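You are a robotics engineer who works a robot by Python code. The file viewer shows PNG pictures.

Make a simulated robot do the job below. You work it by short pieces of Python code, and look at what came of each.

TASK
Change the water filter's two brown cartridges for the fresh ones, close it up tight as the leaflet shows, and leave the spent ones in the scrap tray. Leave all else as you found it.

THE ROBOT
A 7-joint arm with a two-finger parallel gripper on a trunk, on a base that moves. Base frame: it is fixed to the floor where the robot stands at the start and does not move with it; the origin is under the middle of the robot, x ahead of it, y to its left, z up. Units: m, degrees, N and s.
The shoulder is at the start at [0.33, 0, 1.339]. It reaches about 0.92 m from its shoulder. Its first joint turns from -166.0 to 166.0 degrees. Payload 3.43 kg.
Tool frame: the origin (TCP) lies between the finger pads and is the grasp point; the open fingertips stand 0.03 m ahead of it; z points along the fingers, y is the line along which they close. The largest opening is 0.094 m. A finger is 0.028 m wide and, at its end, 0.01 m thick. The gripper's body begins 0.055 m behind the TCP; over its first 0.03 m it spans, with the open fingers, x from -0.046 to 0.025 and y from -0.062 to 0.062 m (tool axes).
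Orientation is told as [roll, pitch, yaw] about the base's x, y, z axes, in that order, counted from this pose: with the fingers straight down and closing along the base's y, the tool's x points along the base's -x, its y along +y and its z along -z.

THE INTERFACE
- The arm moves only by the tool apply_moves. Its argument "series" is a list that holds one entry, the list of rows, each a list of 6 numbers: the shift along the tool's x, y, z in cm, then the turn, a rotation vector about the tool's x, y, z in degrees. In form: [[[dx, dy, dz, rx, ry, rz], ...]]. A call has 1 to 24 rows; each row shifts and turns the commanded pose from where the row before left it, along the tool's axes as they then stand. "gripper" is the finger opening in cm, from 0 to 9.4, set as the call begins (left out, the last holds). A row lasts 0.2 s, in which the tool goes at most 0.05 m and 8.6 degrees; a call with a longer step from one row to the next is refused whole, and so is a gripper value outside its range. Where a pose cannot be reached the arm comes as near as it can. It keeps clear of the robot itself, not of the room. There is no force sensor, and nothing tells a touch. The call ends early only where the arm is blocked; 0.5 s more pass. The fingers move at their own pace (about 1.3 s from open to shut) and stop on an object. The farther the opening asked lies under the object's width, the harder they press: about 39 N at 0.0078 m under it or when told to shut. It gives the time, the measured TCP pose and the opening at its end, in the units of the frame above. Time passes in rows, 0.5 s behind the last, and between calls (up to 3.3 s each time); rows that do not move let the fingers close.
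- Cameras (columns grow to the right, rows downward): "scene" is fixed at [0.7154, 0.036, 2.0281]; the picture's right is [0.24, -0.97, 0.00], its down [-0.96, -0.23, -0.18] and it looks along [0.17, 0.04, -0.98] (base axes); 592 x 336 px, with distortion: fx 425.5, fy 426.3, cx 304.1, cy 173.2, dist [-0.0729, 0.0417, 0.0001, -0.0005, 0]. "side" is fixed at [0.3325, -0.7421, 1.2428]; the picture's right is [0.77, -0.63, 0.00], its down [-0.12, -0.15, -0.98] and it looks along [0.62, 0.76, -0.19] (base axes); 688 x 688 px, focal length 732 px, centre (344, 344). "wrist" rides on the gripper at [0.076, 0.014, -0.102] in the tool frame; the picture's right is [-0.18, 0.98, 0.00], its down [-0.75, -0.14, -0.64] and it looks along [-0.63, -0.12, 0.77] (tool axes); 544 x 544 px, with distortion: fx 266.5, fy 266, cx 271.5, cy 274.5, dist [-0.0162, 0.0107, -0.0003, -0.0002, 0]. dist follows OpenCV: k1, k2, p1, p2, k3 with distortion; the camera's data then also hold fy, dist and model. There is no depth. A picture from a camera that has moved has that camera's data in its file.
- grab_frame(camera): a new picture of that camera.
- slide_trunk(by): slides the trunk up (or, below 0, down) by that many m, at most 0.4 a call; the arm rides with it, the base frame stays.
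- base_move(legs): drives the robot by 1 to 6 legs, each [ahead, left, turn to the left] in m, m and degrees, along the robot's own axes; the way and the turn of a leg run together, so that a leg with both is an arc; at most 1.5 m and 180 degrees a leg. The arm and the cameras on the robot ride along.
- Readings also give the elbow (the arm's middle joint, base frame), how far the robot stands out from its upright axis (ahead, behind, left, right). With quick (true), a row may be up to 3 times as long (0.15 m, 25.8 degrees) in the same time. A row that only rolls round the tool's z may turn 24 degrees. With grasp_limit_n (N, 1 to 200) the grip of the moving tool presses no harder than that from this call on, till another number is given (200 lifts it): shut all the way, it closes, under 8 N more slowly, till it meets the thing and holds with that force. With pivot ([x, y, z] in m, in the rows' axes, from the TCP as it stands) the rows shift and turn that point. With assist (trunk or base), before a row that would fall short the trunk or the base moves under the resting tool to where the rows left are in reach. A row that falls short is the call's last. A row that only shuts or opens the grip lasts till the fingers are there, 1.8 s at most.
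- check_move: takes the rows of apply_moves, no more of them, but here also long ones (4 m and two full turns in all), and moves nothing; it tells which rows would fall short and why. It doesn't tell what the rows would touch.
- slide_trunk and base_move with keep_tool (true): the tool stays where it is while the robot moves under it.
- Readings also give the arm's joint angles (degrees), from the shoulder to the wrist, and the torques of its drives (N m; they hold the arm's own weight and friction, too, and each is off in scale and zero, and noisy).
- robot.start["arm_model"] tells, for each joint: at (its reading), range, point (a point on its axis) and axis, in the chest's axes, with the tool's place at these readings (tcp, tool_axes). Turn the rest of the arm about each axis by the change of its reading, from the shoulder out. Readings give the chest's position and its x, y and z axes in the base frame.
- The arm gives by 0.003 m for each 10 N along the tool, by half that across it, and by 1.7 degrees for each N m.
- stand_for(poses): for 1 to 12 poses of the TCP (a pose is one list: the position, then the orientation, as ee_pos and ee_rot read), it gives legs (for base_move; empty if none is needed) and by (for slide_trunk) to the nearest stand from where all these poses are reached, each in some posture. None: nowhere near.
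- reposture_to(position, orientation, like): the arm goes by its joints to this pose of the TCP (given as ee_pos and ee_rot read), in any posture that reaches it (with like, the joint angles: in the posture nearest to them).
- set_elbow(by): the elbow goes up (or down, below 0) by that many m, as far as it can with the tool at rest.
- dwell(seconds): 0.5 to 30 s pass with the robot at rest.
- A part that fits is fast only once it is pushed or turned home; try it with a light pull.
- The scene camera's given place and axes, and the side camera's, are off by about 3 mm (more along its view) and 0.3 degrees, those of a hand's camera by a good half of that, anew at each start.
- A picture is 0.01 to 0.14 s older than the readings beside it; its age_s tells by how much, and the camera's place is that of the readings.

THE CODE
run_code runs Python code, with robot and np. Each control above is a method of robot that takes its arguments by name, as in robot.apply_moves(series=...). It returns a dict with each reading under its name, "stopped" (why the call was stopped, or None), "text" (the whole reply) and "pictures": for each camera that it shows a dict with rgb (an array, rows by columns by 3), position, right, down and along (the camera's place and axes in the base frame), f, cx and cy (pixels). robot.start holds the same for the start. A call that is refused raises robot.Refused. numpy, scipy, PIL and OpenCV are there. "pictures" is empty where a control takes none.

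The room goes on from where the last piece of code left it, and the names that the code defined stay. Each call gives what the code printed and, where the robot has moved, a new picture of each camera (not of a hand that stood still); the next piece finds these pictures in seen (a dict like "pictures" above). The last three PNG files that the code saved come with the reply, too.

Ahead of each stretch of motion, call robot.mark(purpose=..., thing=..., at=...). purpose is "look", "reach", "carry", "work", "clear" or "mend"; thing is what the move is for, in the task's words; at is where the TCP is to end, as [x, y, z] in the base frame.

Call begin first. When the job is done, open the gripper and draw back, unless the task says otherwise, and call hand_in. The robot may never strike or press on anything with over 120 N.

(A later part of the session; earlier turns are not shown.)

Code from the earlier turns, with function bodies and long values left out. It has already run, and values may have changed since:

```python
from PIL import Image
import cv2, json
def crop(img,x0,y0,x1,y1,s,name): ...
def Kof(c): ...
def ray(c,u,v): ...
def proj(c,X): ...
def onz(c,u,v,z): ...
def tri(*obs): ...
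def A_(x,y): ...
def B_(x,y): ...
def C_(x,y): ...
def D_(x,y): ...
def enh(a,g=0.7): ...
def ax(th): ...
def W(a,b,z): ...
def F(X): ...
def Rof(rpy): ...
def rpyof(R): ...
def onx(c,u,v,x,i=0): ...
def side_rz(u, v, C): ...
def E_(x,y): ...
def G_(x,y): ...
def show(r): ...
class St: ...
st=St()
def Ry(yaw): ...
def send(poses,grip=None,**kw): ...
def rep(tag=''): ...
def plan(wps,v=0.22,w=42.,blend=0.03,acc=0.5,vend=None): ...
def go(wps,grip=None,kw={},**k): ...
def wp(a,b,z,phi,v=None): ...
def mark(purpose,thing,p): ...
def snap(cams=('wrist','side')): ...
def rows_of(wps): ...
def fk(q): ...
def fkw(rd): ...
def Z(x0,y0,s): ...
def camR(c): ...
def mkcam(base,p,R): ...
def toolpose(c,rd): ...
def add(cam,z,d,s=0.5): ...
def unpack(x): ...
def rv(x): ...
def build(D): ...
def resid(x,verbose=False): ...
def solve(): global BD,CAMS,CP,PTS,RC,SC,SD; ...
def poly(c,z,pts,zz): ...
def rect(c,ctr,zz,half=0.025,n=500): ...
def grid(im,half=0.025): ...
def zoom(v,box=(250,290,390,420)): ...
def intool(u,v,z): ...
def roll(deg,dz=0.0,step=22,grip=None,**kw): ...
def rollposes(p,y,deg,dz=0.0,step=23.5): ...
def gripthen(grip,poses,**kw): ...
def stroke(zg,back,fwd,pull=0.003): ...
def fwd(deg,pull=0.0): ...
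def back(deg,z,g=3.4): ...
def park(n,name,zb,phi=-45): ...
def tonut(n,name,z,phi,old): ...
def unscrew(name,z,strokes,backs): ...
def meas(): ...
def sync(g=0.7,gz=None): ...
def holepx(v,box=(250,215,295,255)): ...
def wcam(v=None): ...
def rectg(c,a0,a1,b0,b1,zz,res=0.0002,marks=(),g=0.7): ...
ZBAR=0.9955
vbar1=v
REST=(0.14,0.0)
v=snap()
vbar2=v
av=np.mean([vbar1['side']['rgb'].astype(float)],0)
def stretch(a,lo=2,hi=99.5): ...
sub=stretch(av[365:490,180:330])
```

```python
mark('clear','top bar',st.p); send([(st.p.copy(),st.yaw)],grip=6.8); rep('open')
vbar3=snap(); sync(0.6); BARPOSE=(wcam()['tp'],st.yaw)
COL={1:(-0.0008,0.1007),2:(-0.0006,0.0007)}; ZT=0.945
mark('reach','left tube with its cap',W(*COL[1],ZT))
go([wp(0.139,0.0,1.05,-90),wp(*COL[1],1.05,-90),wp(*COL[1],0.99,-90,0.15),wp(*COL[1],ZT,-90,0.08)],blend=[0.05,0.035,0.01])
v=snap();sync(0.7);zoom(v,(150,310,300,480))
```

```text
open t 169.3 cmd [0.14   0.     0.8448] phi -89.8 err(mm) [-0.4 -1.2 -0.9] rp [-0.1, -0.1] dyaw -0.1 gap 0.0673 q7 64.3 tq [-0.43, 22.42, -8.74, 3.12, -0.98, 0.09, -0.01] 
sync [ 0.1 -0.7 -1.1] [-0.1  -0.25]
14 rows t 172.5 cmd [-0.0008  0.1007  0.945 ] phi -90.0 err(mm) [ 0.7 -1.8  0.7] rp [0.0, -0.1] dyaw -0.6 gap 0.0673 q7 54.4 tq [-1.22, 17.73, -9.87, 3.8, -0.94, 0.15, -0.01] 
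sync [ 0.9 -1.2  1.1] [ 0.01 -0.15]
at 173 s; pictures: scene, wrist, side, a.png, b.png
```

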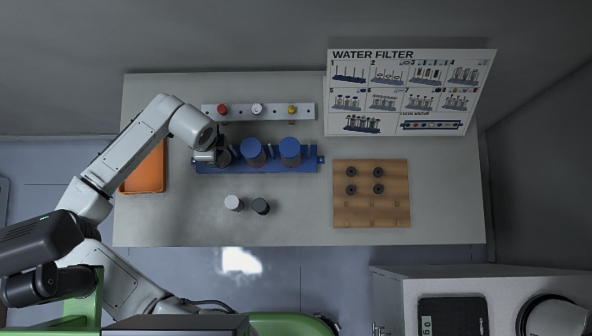

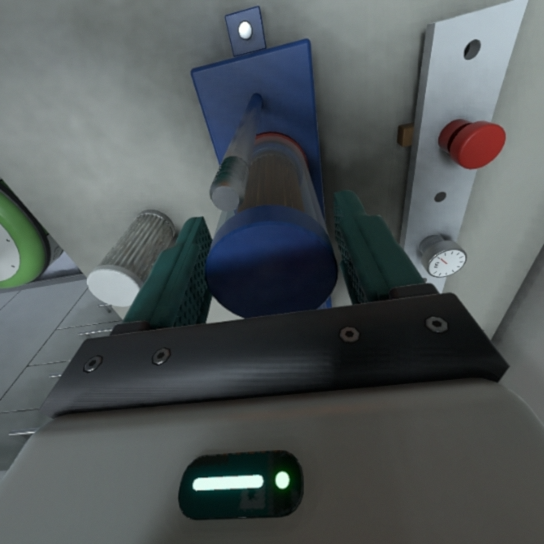

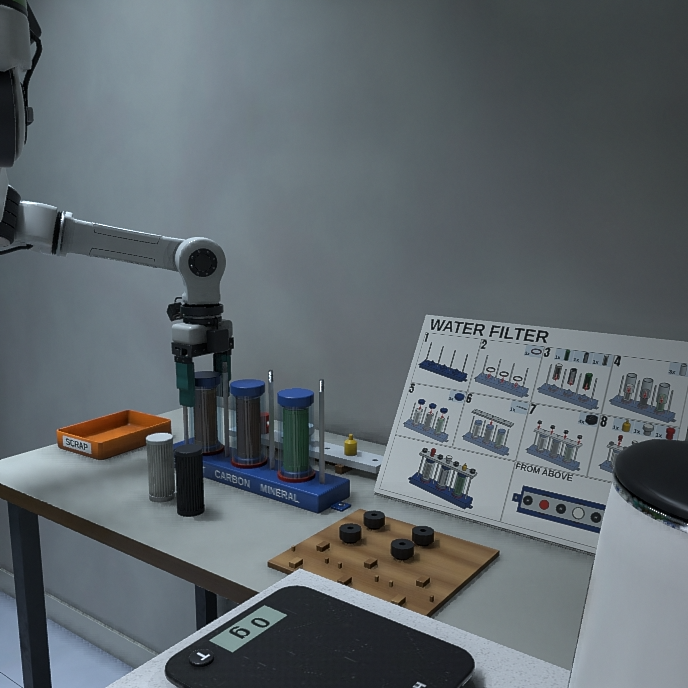

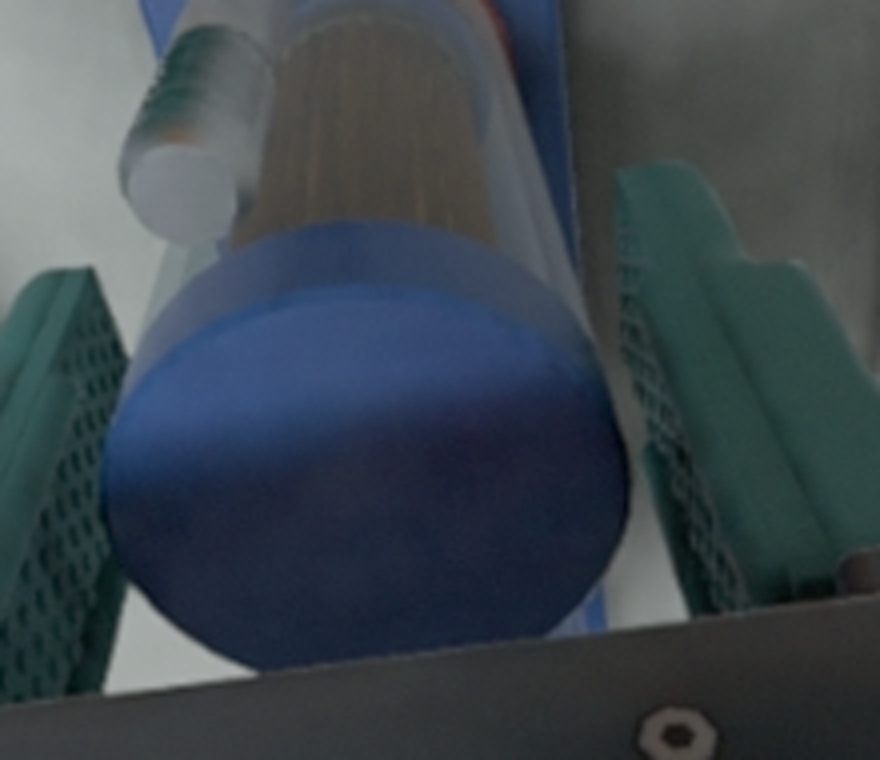

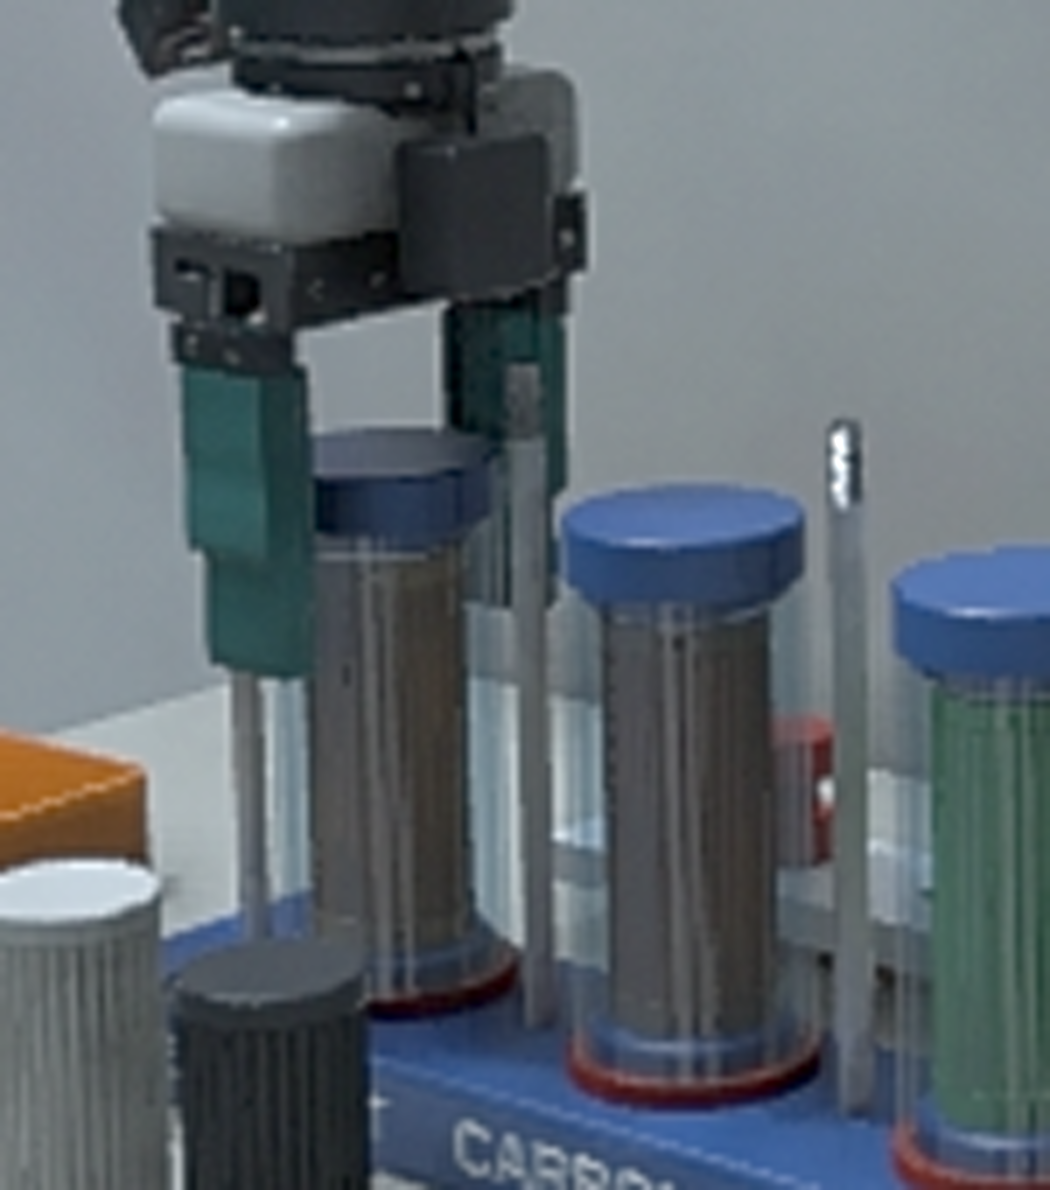

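```python
def circ(X):
    X=np.array(X)[:,:2];A=np.c_[2*X,np.ones(len(X))];s=np.linalg.lstsq(A,(X**2).sum(1),rcond=None)[0]
    r=np.sqrt(s[2]+s[0]**2+s[1]**2);return s[:2],round(r,4),round(np.std(np.linalg.norm(X-s[:2],axis=1)),5)
z4=Z(180,150,4)
pts=[(105,490),(130,580),(200,645),(570,620),(615,555),(629,485),(590,385),(500,315),(360,284),(230,315),(135,400)]
print(circ([intool(*z4(*p),st.p[2]-0.9625) for p in pts]),F(st.p))
mark('work','left tube with its cap',W(*COL[1],ZT+0.008))
send([wp(*COL[1],ZT,-90)],grip=0); 
if st.last['finger_gap']>0.058: send([(st.p.copy(),st.yaw)],grip=0)
rep('closed')
go([wp(*COL[1],ZT+0.008,-90,0.02)])
v=snap();vt1=v;zoom(v,(150,310,300,480))
```

```text
(array([-0.0002,  0.    ]), np.float64(0.0275), np.float64(0.00022)) [-0.0002  0.0998  0.9458]
closed t 173.6 cmd [-0.0008  0.1007  0.945 ] phi -90.0 err(mm) [0.9 0.8 0.2] rp [-0.1, -0.2] dyaw -0.6 gap 0.0558 q7 54.6 tq [-0.21, 17.27, -9.7, 3.19, -0.92, 0.01, 0.1] 
3 rows t 174.5 cmd [-0.0008  0.1007  0.953 ] phi -90.0 err(mm) [-0.1  0.1  0.6] rp [0.0, -0.1] dyaw -0.6 gap 0.0558 q7 54.4 tq [-1.0, 18.52, -10.46, 3.59, -1.07, 0.05, 0.01]
at 175 s; pictures: scene, wrist, side, a.png, b.png
```

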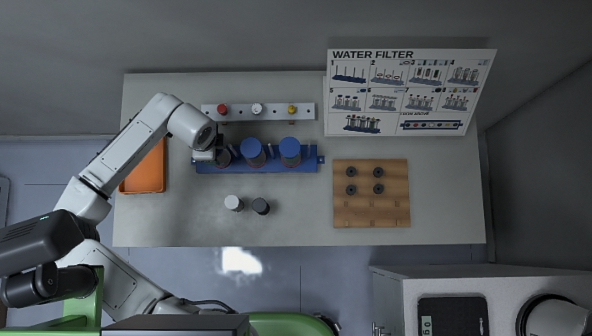

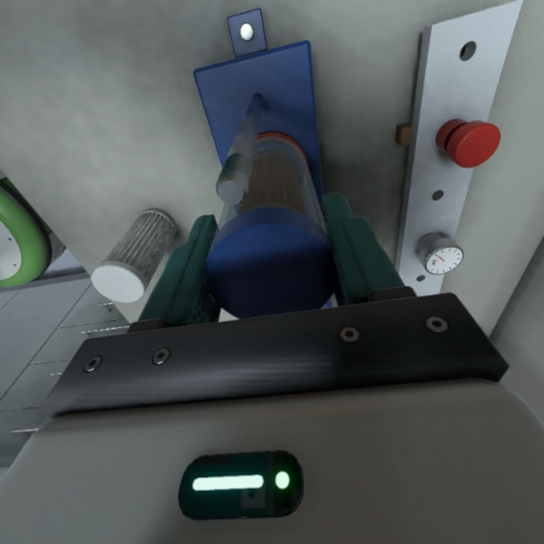

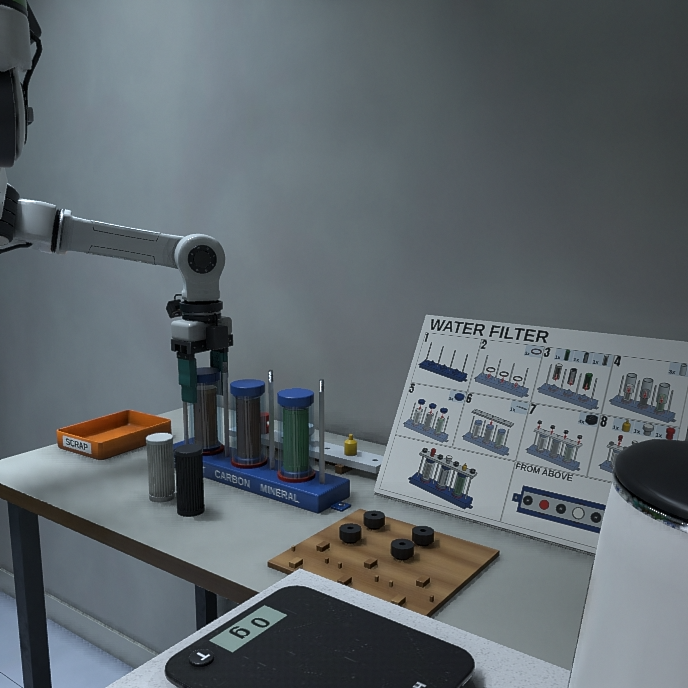

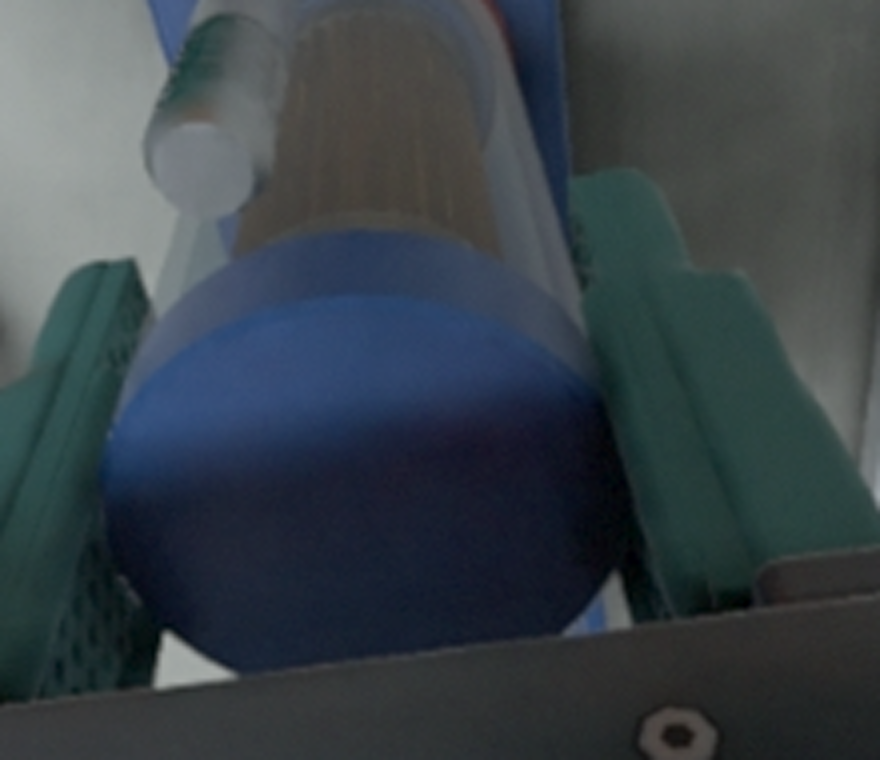

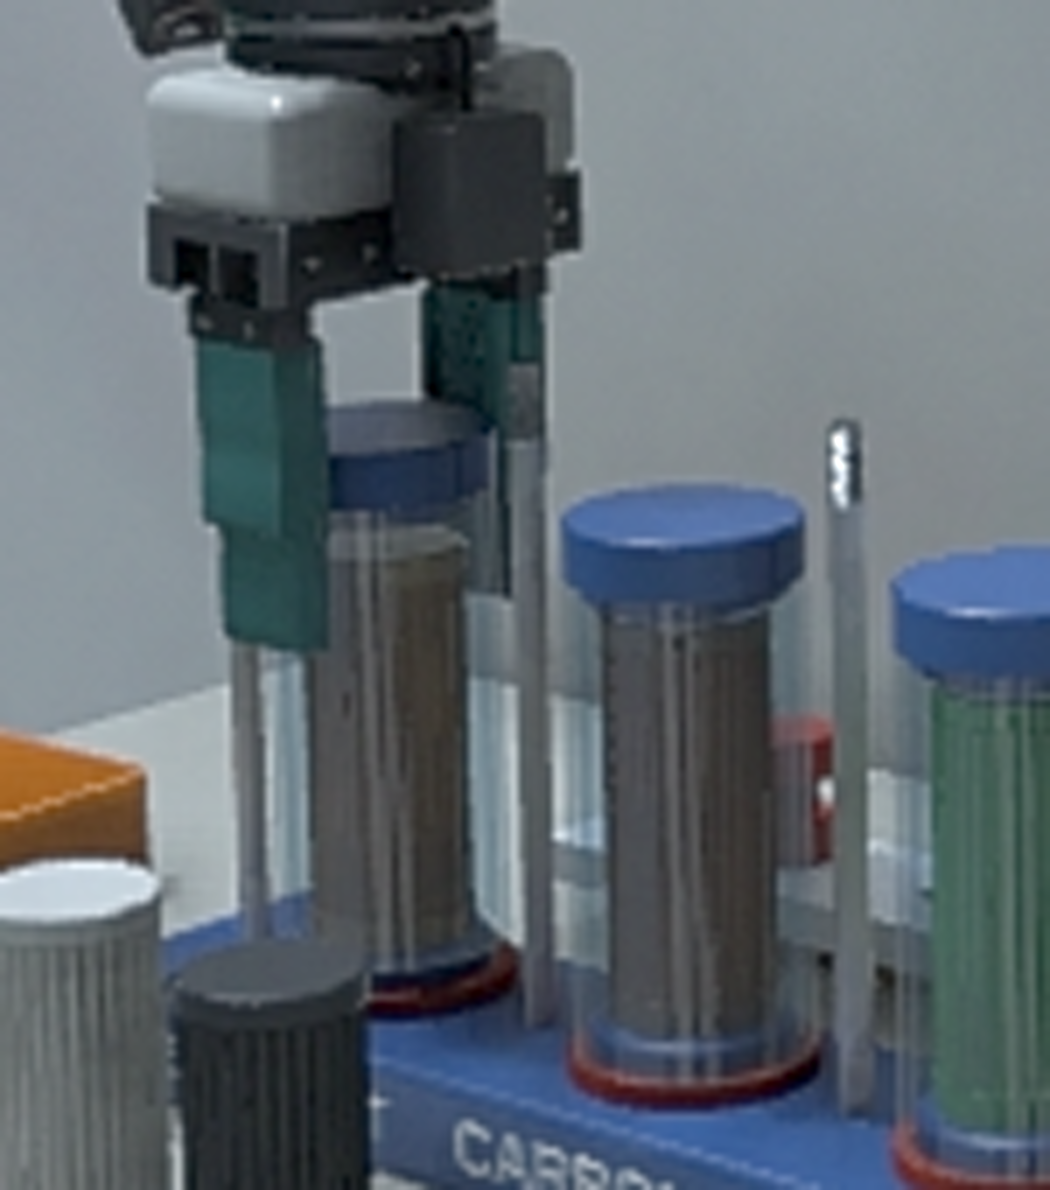

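```python
TP1=(-0.135,0.19); TP2=(-0.135,-0.125)
mark('carry','left tube with its cap',W(*TP1,0.913))
go([wp(*COL[1],1.088,-90,0.1),wp(-0.085,0.108,1.088,-90),wp(*TP1,1.04,-90),wp(*TP1,0.94,-90,0.15),wp(*TP1,0.9128,-90,0.04)],v=0.18,blend=[0.022,0.035,0.04,0.008],acc=0.4)
print(st.last['elbow'])
v=snap();zoom(v,(70,350,260,520))
```

```text
19 rows t 178.7 cmd [-0.135   0.19    0.9128] phi -90.0 err(mm) [0.  1.7 0.3] rp [0.0, -0.2] dyaw -0.6 gap 0.0558 q7 67.2 tq [-0.45, 14.75, -9.06, 4.61, -1.03, 0.18, 0.05] 
[0.4442, 0.4645, 1.2009]
at 179 s; pictures: scene, wrist, side, a.png, b.png
```

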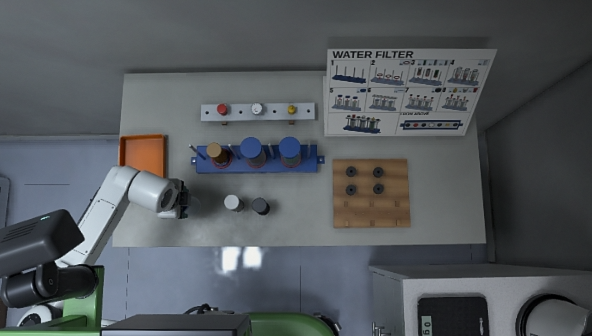

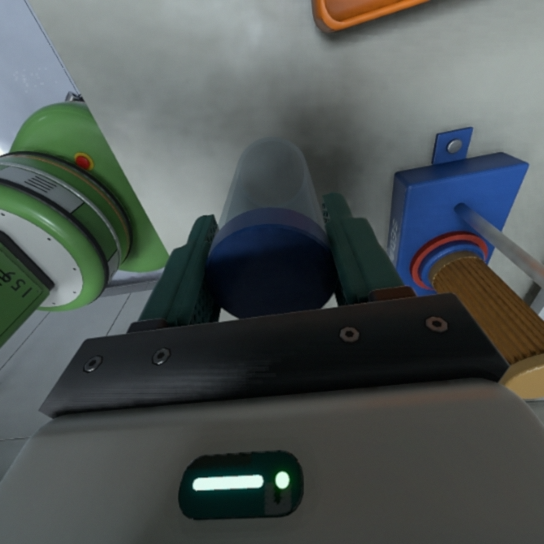

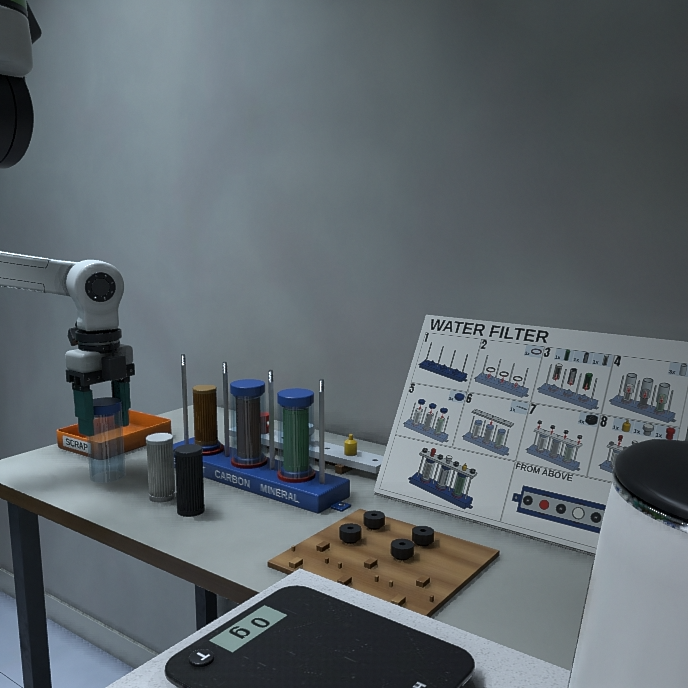

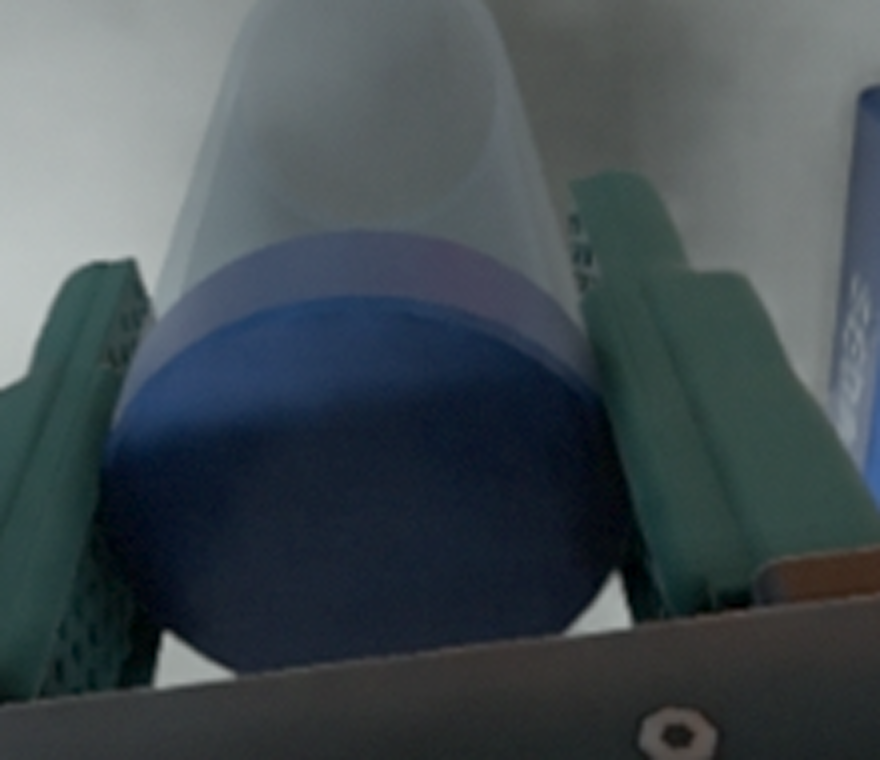

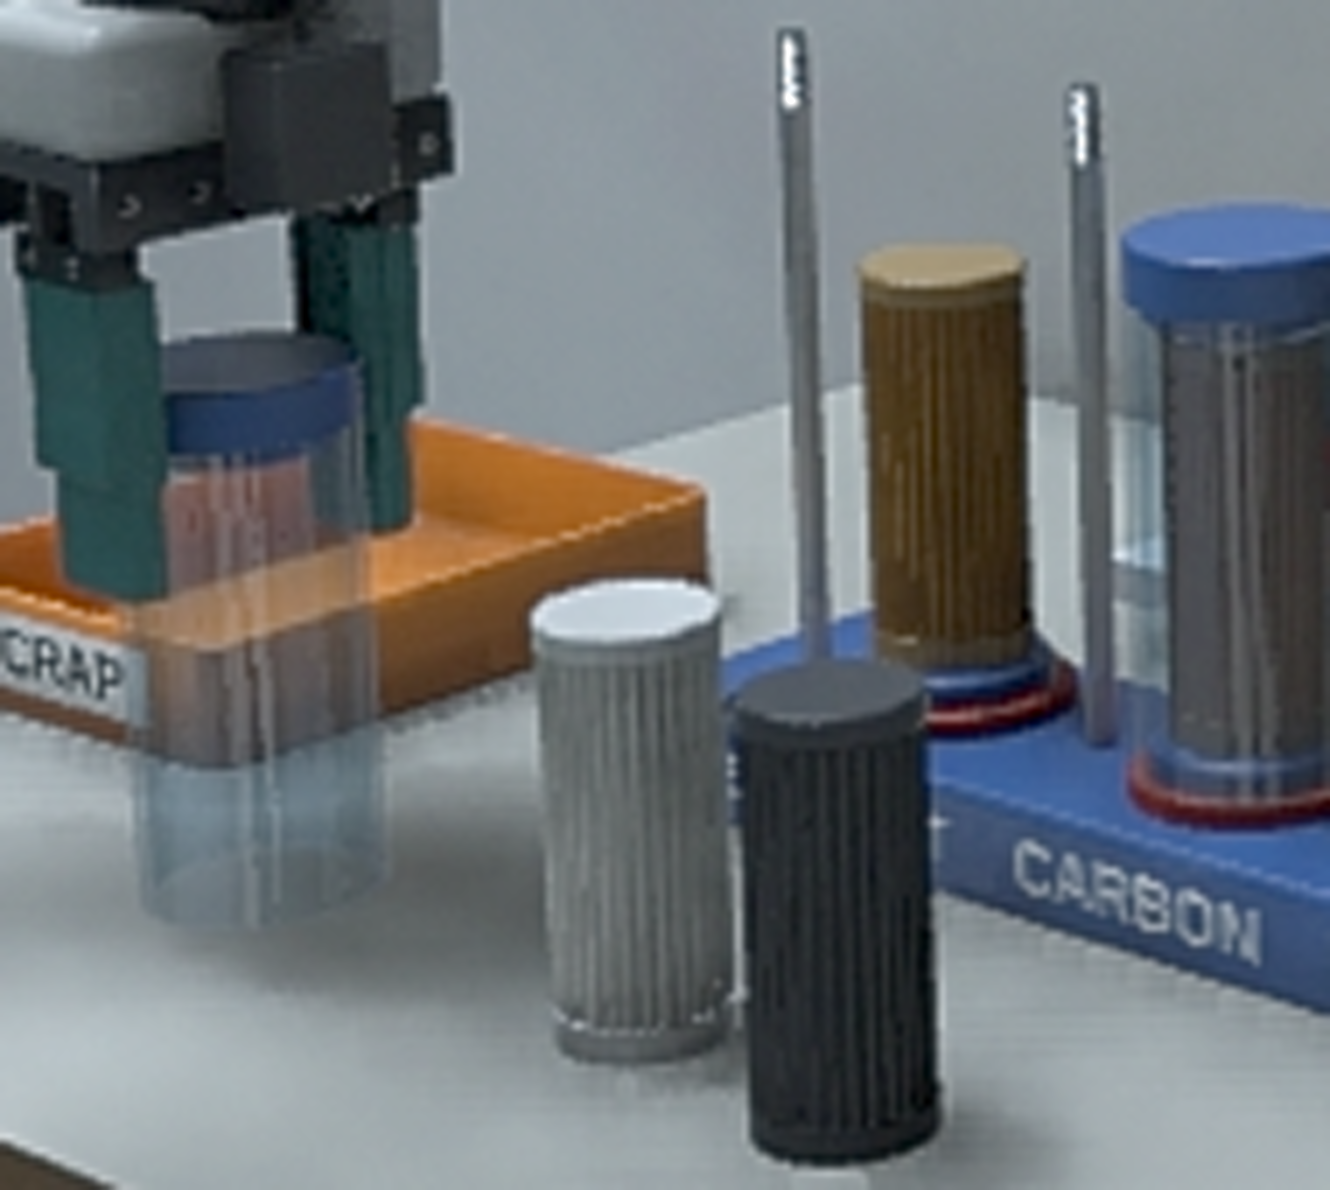

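```python
def rimz(c,u,vv,C,r):
    o,d=ray(c,u,vv); n=np.array([C[0]-o[0],C[1]-o[1],0]); D=np.linalg.norm(n); n/=D
    return (o+d*(D-r)/(d@n))[2]
z7=Z(70,350,7); tp=wcam()['tp']; print(F(tp))
print('tube foot',rimz(SD,*z7(255,927),tp,0.028),'white foot',rimz(SD,*z7(642,1063),PTS['white'],0.0195),'black foot',rimz(SD,*z7(842,1164),PTS['black'],0.0195))
print('white top',rimz(SD,*z7(627,640),PTS['white'],0.0195),rimz(SD,*z7(627,580),PTS['white'],-0.0195))
print('spent top',rimz(SD,*z7(943,288),W(*COL[1],0),0.0195),rimz(SD,*z7(943,245),W(*COL[1],0),-0.0195))
print('cap top back',rimz(SD,*z7(262,333),tp,-0.028),'cap2 top back',rimz(SD,*z7(1245,205),W(*COL[2],0),-0.028))
crop(enh(v['wrist']['rgb'].astype(float),0.7),390,190,544,410,6,'a.png')
```

```text
[-0.1343  0.1922  0.9137]
tube foot 0.8037917382967495 white foot 0.8004628336953472 black foot 0.8004396293026286
white top 0.896097506745651 0.8972783720668576
spent top 0.9394010088451703 0.9402717451111009
cap top back 0.929707250613982 cap2 top back 0.9626502538969992
at 179 s; pictures: a.png
```

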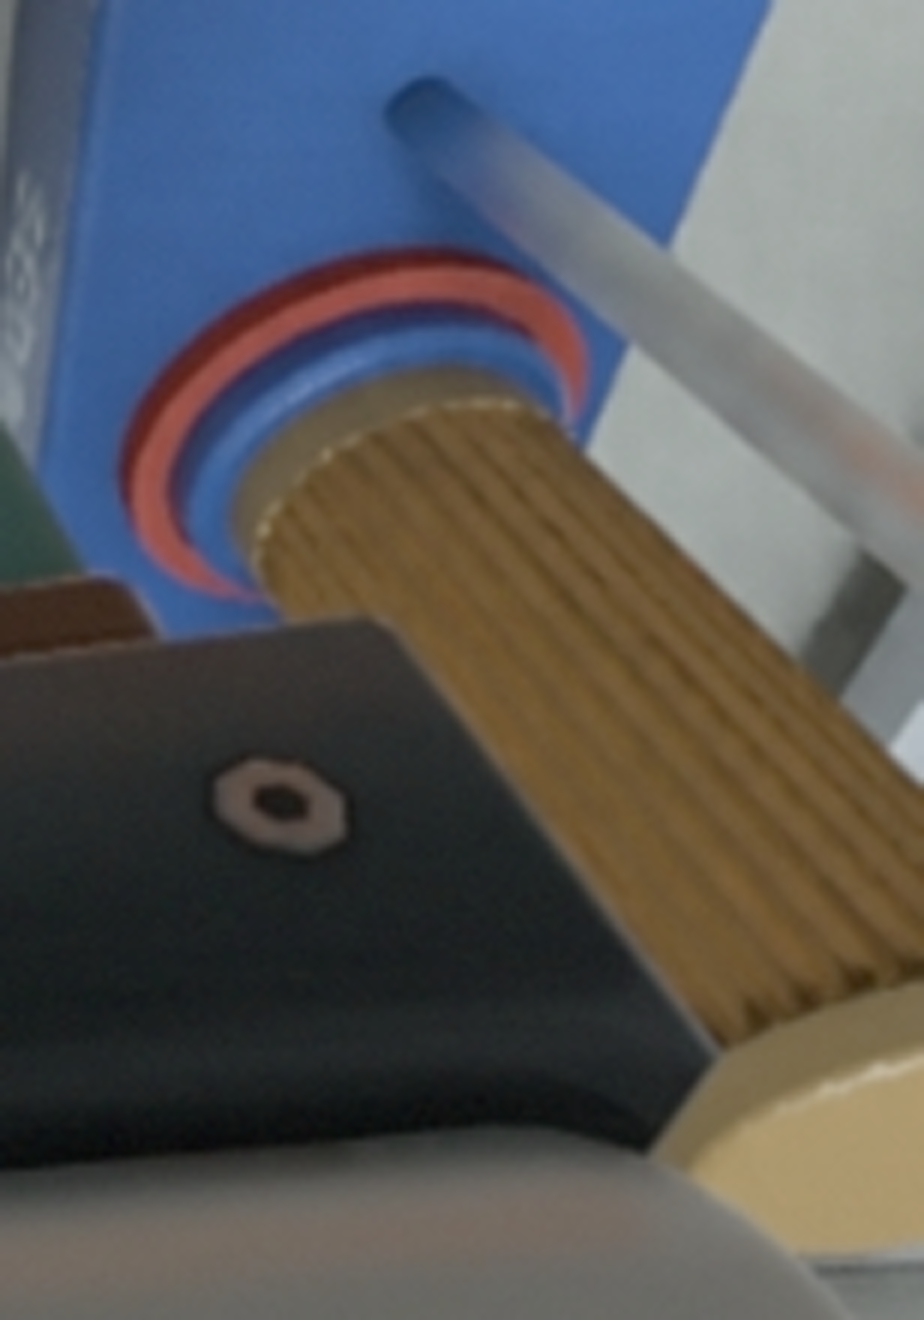

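```python
go([wp(*TP1,0.9095,-90,0.02)])
mark('clear','left tube with its cap',st.p); send([(st.p.copy(),st.yaw)],grip=6.6); rep('open')
v=snap(); sync(0.6); c=wcam(); T1=c['tp'].copy(); print(F(T1)); vT1=v
ZC=0.945
mark('reach','left spent cartridge',W(*COL[1],ZC))
go([wp(*TP1,1.0,-90),wp(-0.07,0.115,1.035,-90),wp(*COL[1],1.02,-90),wp(*COL[1],ZC,-90,0.1)],blend=[0.03,0.03,0.025])
v=snap();sync(0.7);zoom(v,(70,310,260,500))
```

```text
1 rows t 179.4 cmd [-0.135   0.19    0.9095] phi -90.0 err(mm) [0.3 1.  0.6] rp [-0.1, -0.1] dyaw -0.6 gap 0.0558 q7 67.1 tq [-0.27, 14.8, -8.86, 4.55, -0.96, 0.18, 0.02] 
open t 180.1 cmd [-0.135   0.19    0.9095] phi -90.0 err(mm) [0.4 1.  0.2] rp [-0.1, -0.1] dyaw -0.6 gap 0.0658 q7 67.2 tq [-1.07, 14.71, -8.32, 4.39, -0.9, 0.16, 0.03] 
sync [0.8 1.7 0.6] [-0.17 -0.12]
[-0.1342  0.1917  0.9101]
11 rows t 182.7 cmd [-0.0008  0.1007  0.945 ] phi -90.0 err(mm) [-1.4  0.2 -0.1] rp [-0.1, -0.1] dyaw -0.6 gap 0.0658 q7 56.5 tq [-1.17, 16.92, -9.75, 4.19, -0.95, 0.22, 0.07] 
sync [-0.7  0.2  0.1] [-0.12 -0.17]
at 183 s; pictures: scene, wrist, side, a.png, b.png
```

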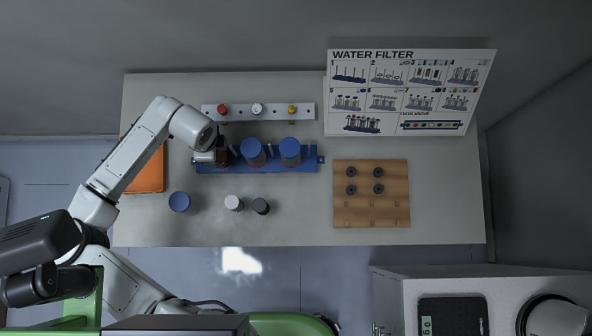

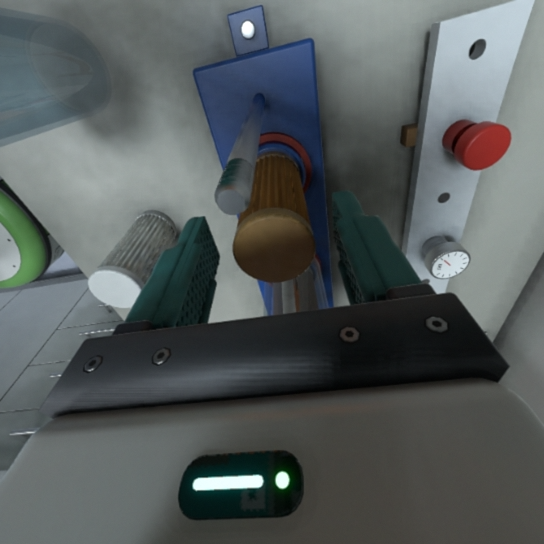

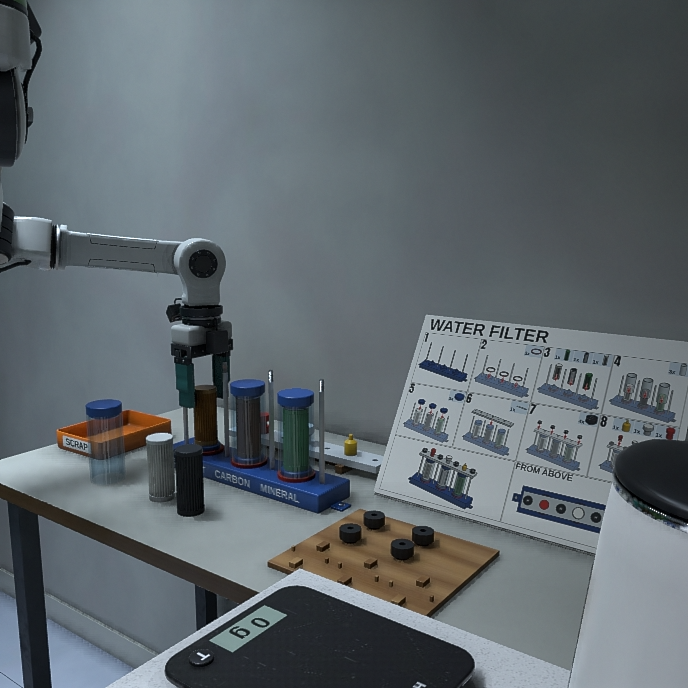

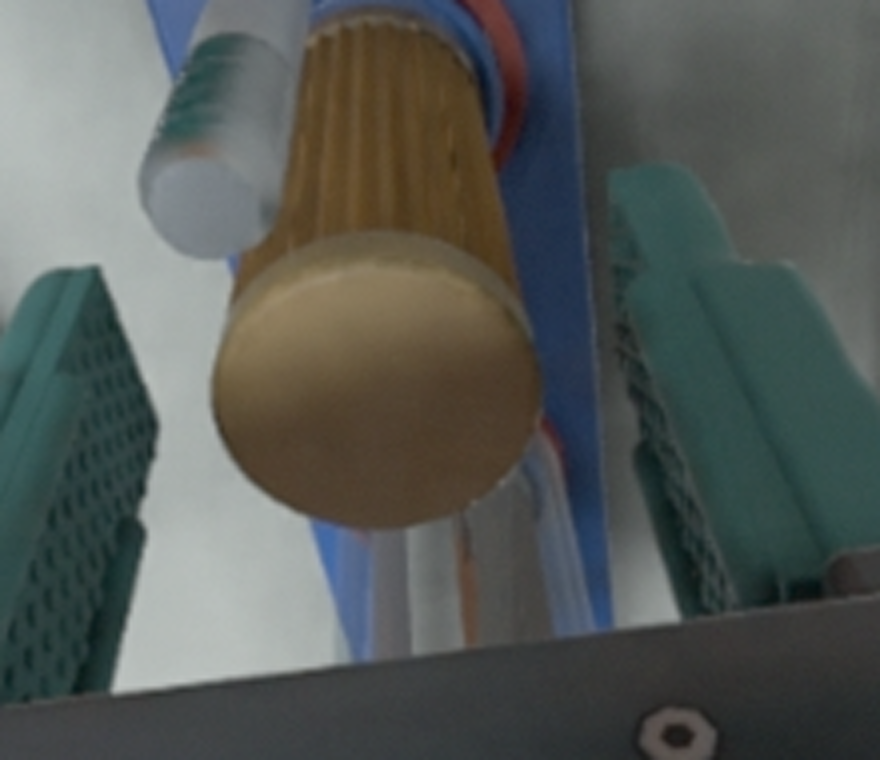

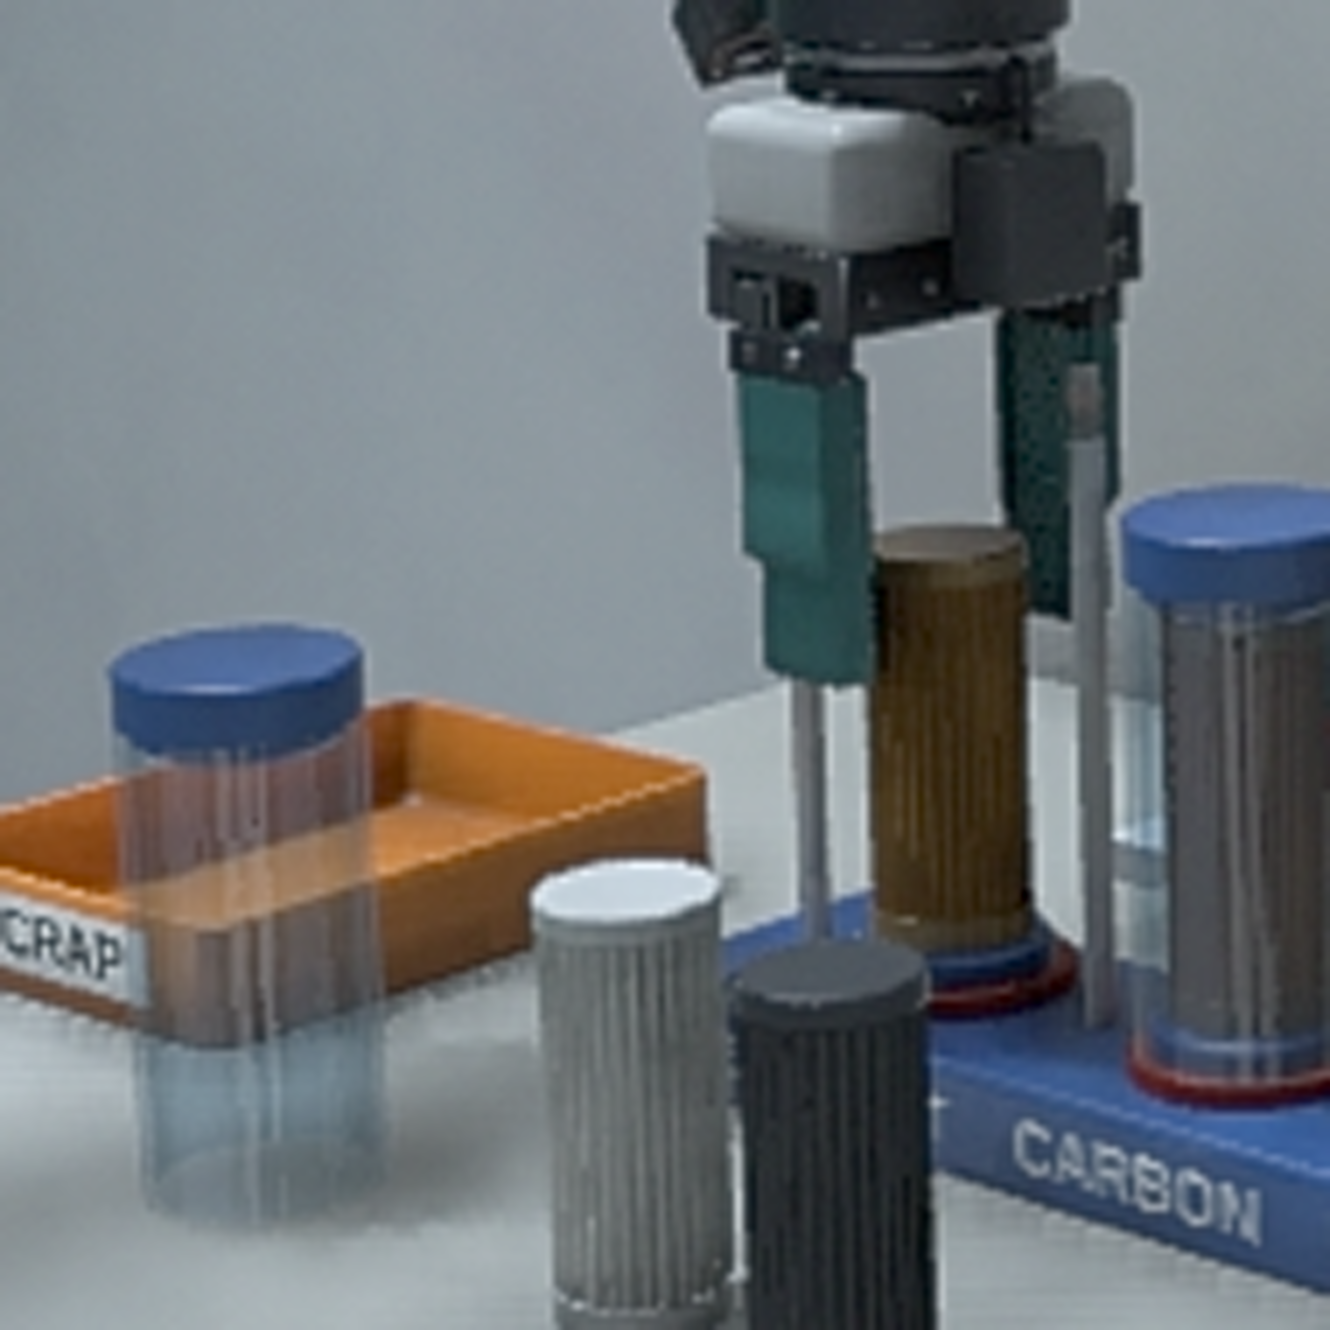

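```python
vC1=v;c=wcam()
pts=[(214,395),(235,460),(300,512),(380,529),(470,503),(525,445),(540,385),(510,315),(450,274),(380,262),(300,280),(240,330)]
print('tool',circ([intool(*z4(*p),c['tp'][2]-0.9398) for p in pts]),'world',circ([F(onz(c,*z4(*p),0.9398)) for p in pts]),F(c['tp']))
mark('work','left spent cartridge',W(*COL[1],ZC+0.006))
go([wp(-0.0005,0.1007,ZC,-90)],grip=4.6) if False else None
send([wp(-0.0003,0.1007,ZC,-90)],grip=0)
send([(st.p.copy(),st.yaw)],grip=0) if st.last['finger_gap']>0.041 else None
rep('closed')
go([wp(-0.0003,0.1007,ZC+0.006,-90,0.02)])
v=snap();zoom(v,(150,310,300,480))
```

```text
tool (array([-0.0013,  0.0011]), np.float64(0.0196), np.float64(0.00018)) world (array([-0.0004,  0.0996]), np.float64(0.0196), np.float64(0.00018)) [-0.0015  0.1009  0.9451]
closed t 183.7 cmd [-0.0003  0.1007  0.945 ] phi -90.0 err(mm) [0.1 1.5 0.9] rp [-0.2, -0.2] dyaw -0.6 gap 0.0373 q7 56.7 tq [-0.47, 16.54, -9.48, 3.28, -1.0, 0.13, 0.06] 
2 rows t 184.6 cmd [-0.0003  0.1007  0.951 ] phi -90.0 err(mm) [-1.2  0.2 -1.1] rp [-0.2, -0.2] dyaw -0.6 gap 0.0372 q7 56.4 tq [-0.68, 18.43, -9.94, 4.01, -1.04, 0.04, 0.04]
at 185 s; pictures: scene, wrist, side, a.png, b.png
```

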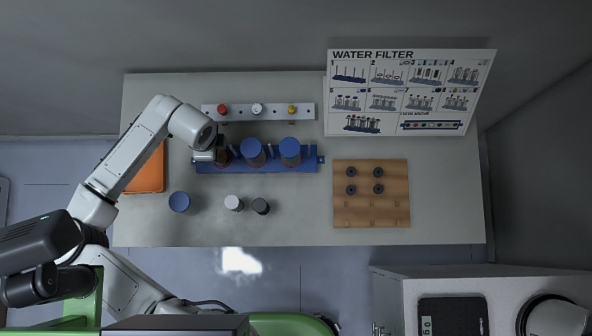

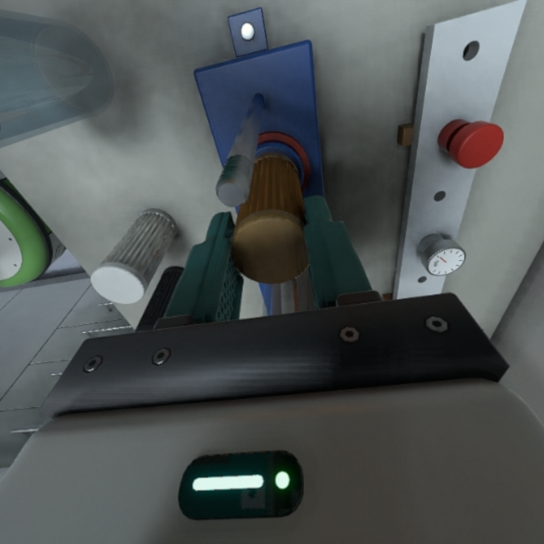

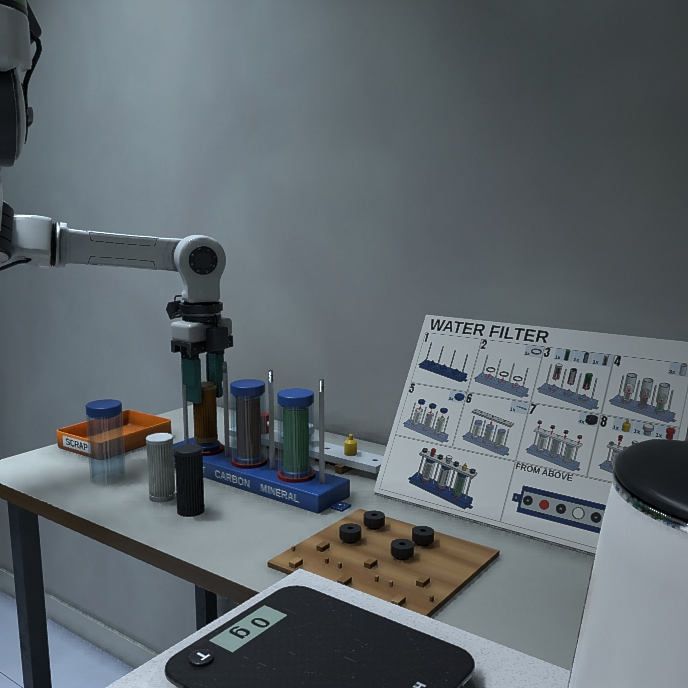

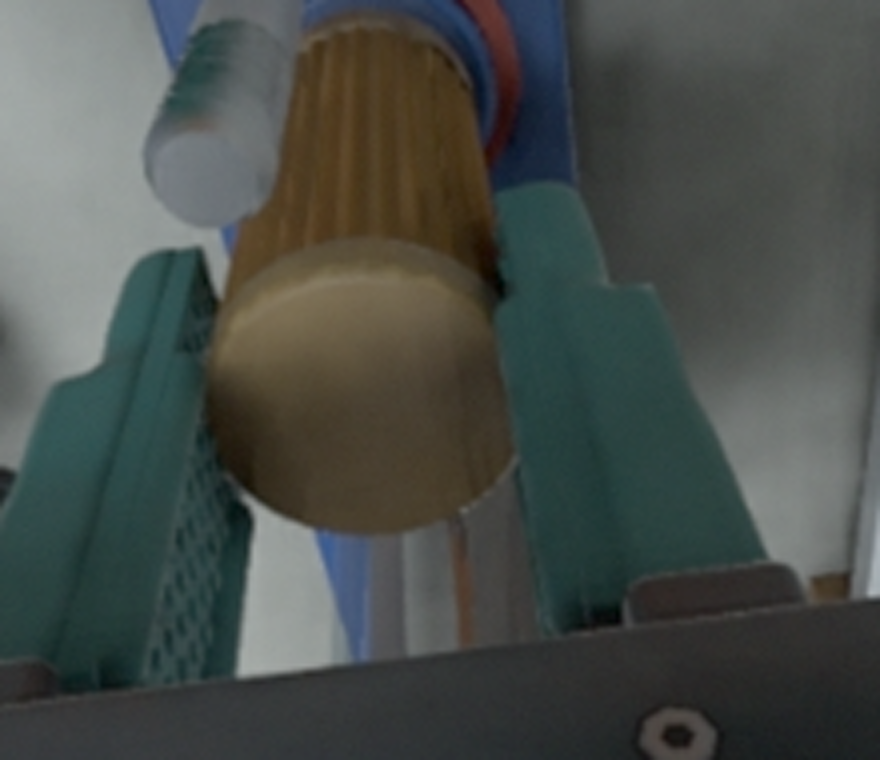

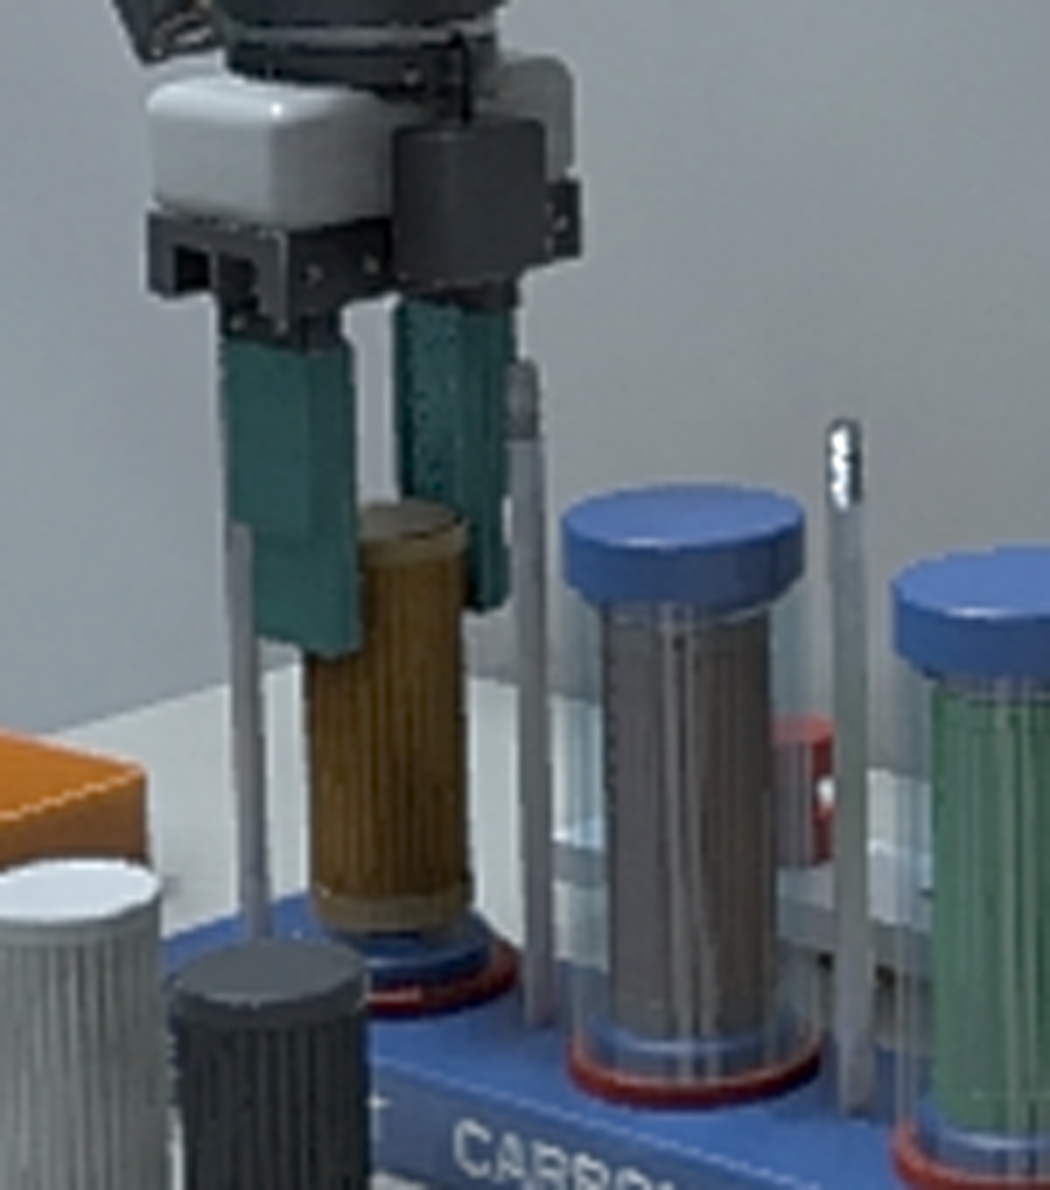

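```python
z5=Z(105,90,5)
print([F(onz(SC,*z5(*p),0.831)) for p in [(303,513),(300,220),(68,520),(75,230)]])
TR1=(0.022,0.332);TR2=(-0.048,0.332)
mark('carry','left spent cartridge',W(*TR1,0.904))
go([wp(-0.0003,0.1005,1.005,-90,0.08),wp(0.065,0.105,1.01,-90),wp(0.06,0.2,1.0,-90),wp(*TR1,0.985,-90),wp(*TR1,0.925,-90,0.12),wp(*TR1,0.9035,-90,0.04)],v=0.2,blend=[0.02,0.03,0.04,0.035,0.006],acc=0.4)
print(st.last['elbow'])
v=snap();zoom(v,(40,330,230,500))
```

```text
[array([-0.0978,  0.2606,  0.831 ]), array([0.075 , 0.2711, 0.831 ]), array([-0.101 ,  0.3975,  0.831 ]), array([0.0708, 0.4053, 0.831 ])]
16 rows t 188.3 cmd [0.022  0.332  0.9035] phi -90.0 err(mm) [ 0.7 -1.5  1.2] rp [-0.2, -0.2] dyaw -0.6 gap 0.0372 q7 96.8 tq [-0.57, 20.68, -9.14, 2.74, -0.99, 0.19, 0.11] 
[0.569, 0.4783, 1.2044]
at 188 s; pictures: scene, wrist, side, a.png, b.png
```

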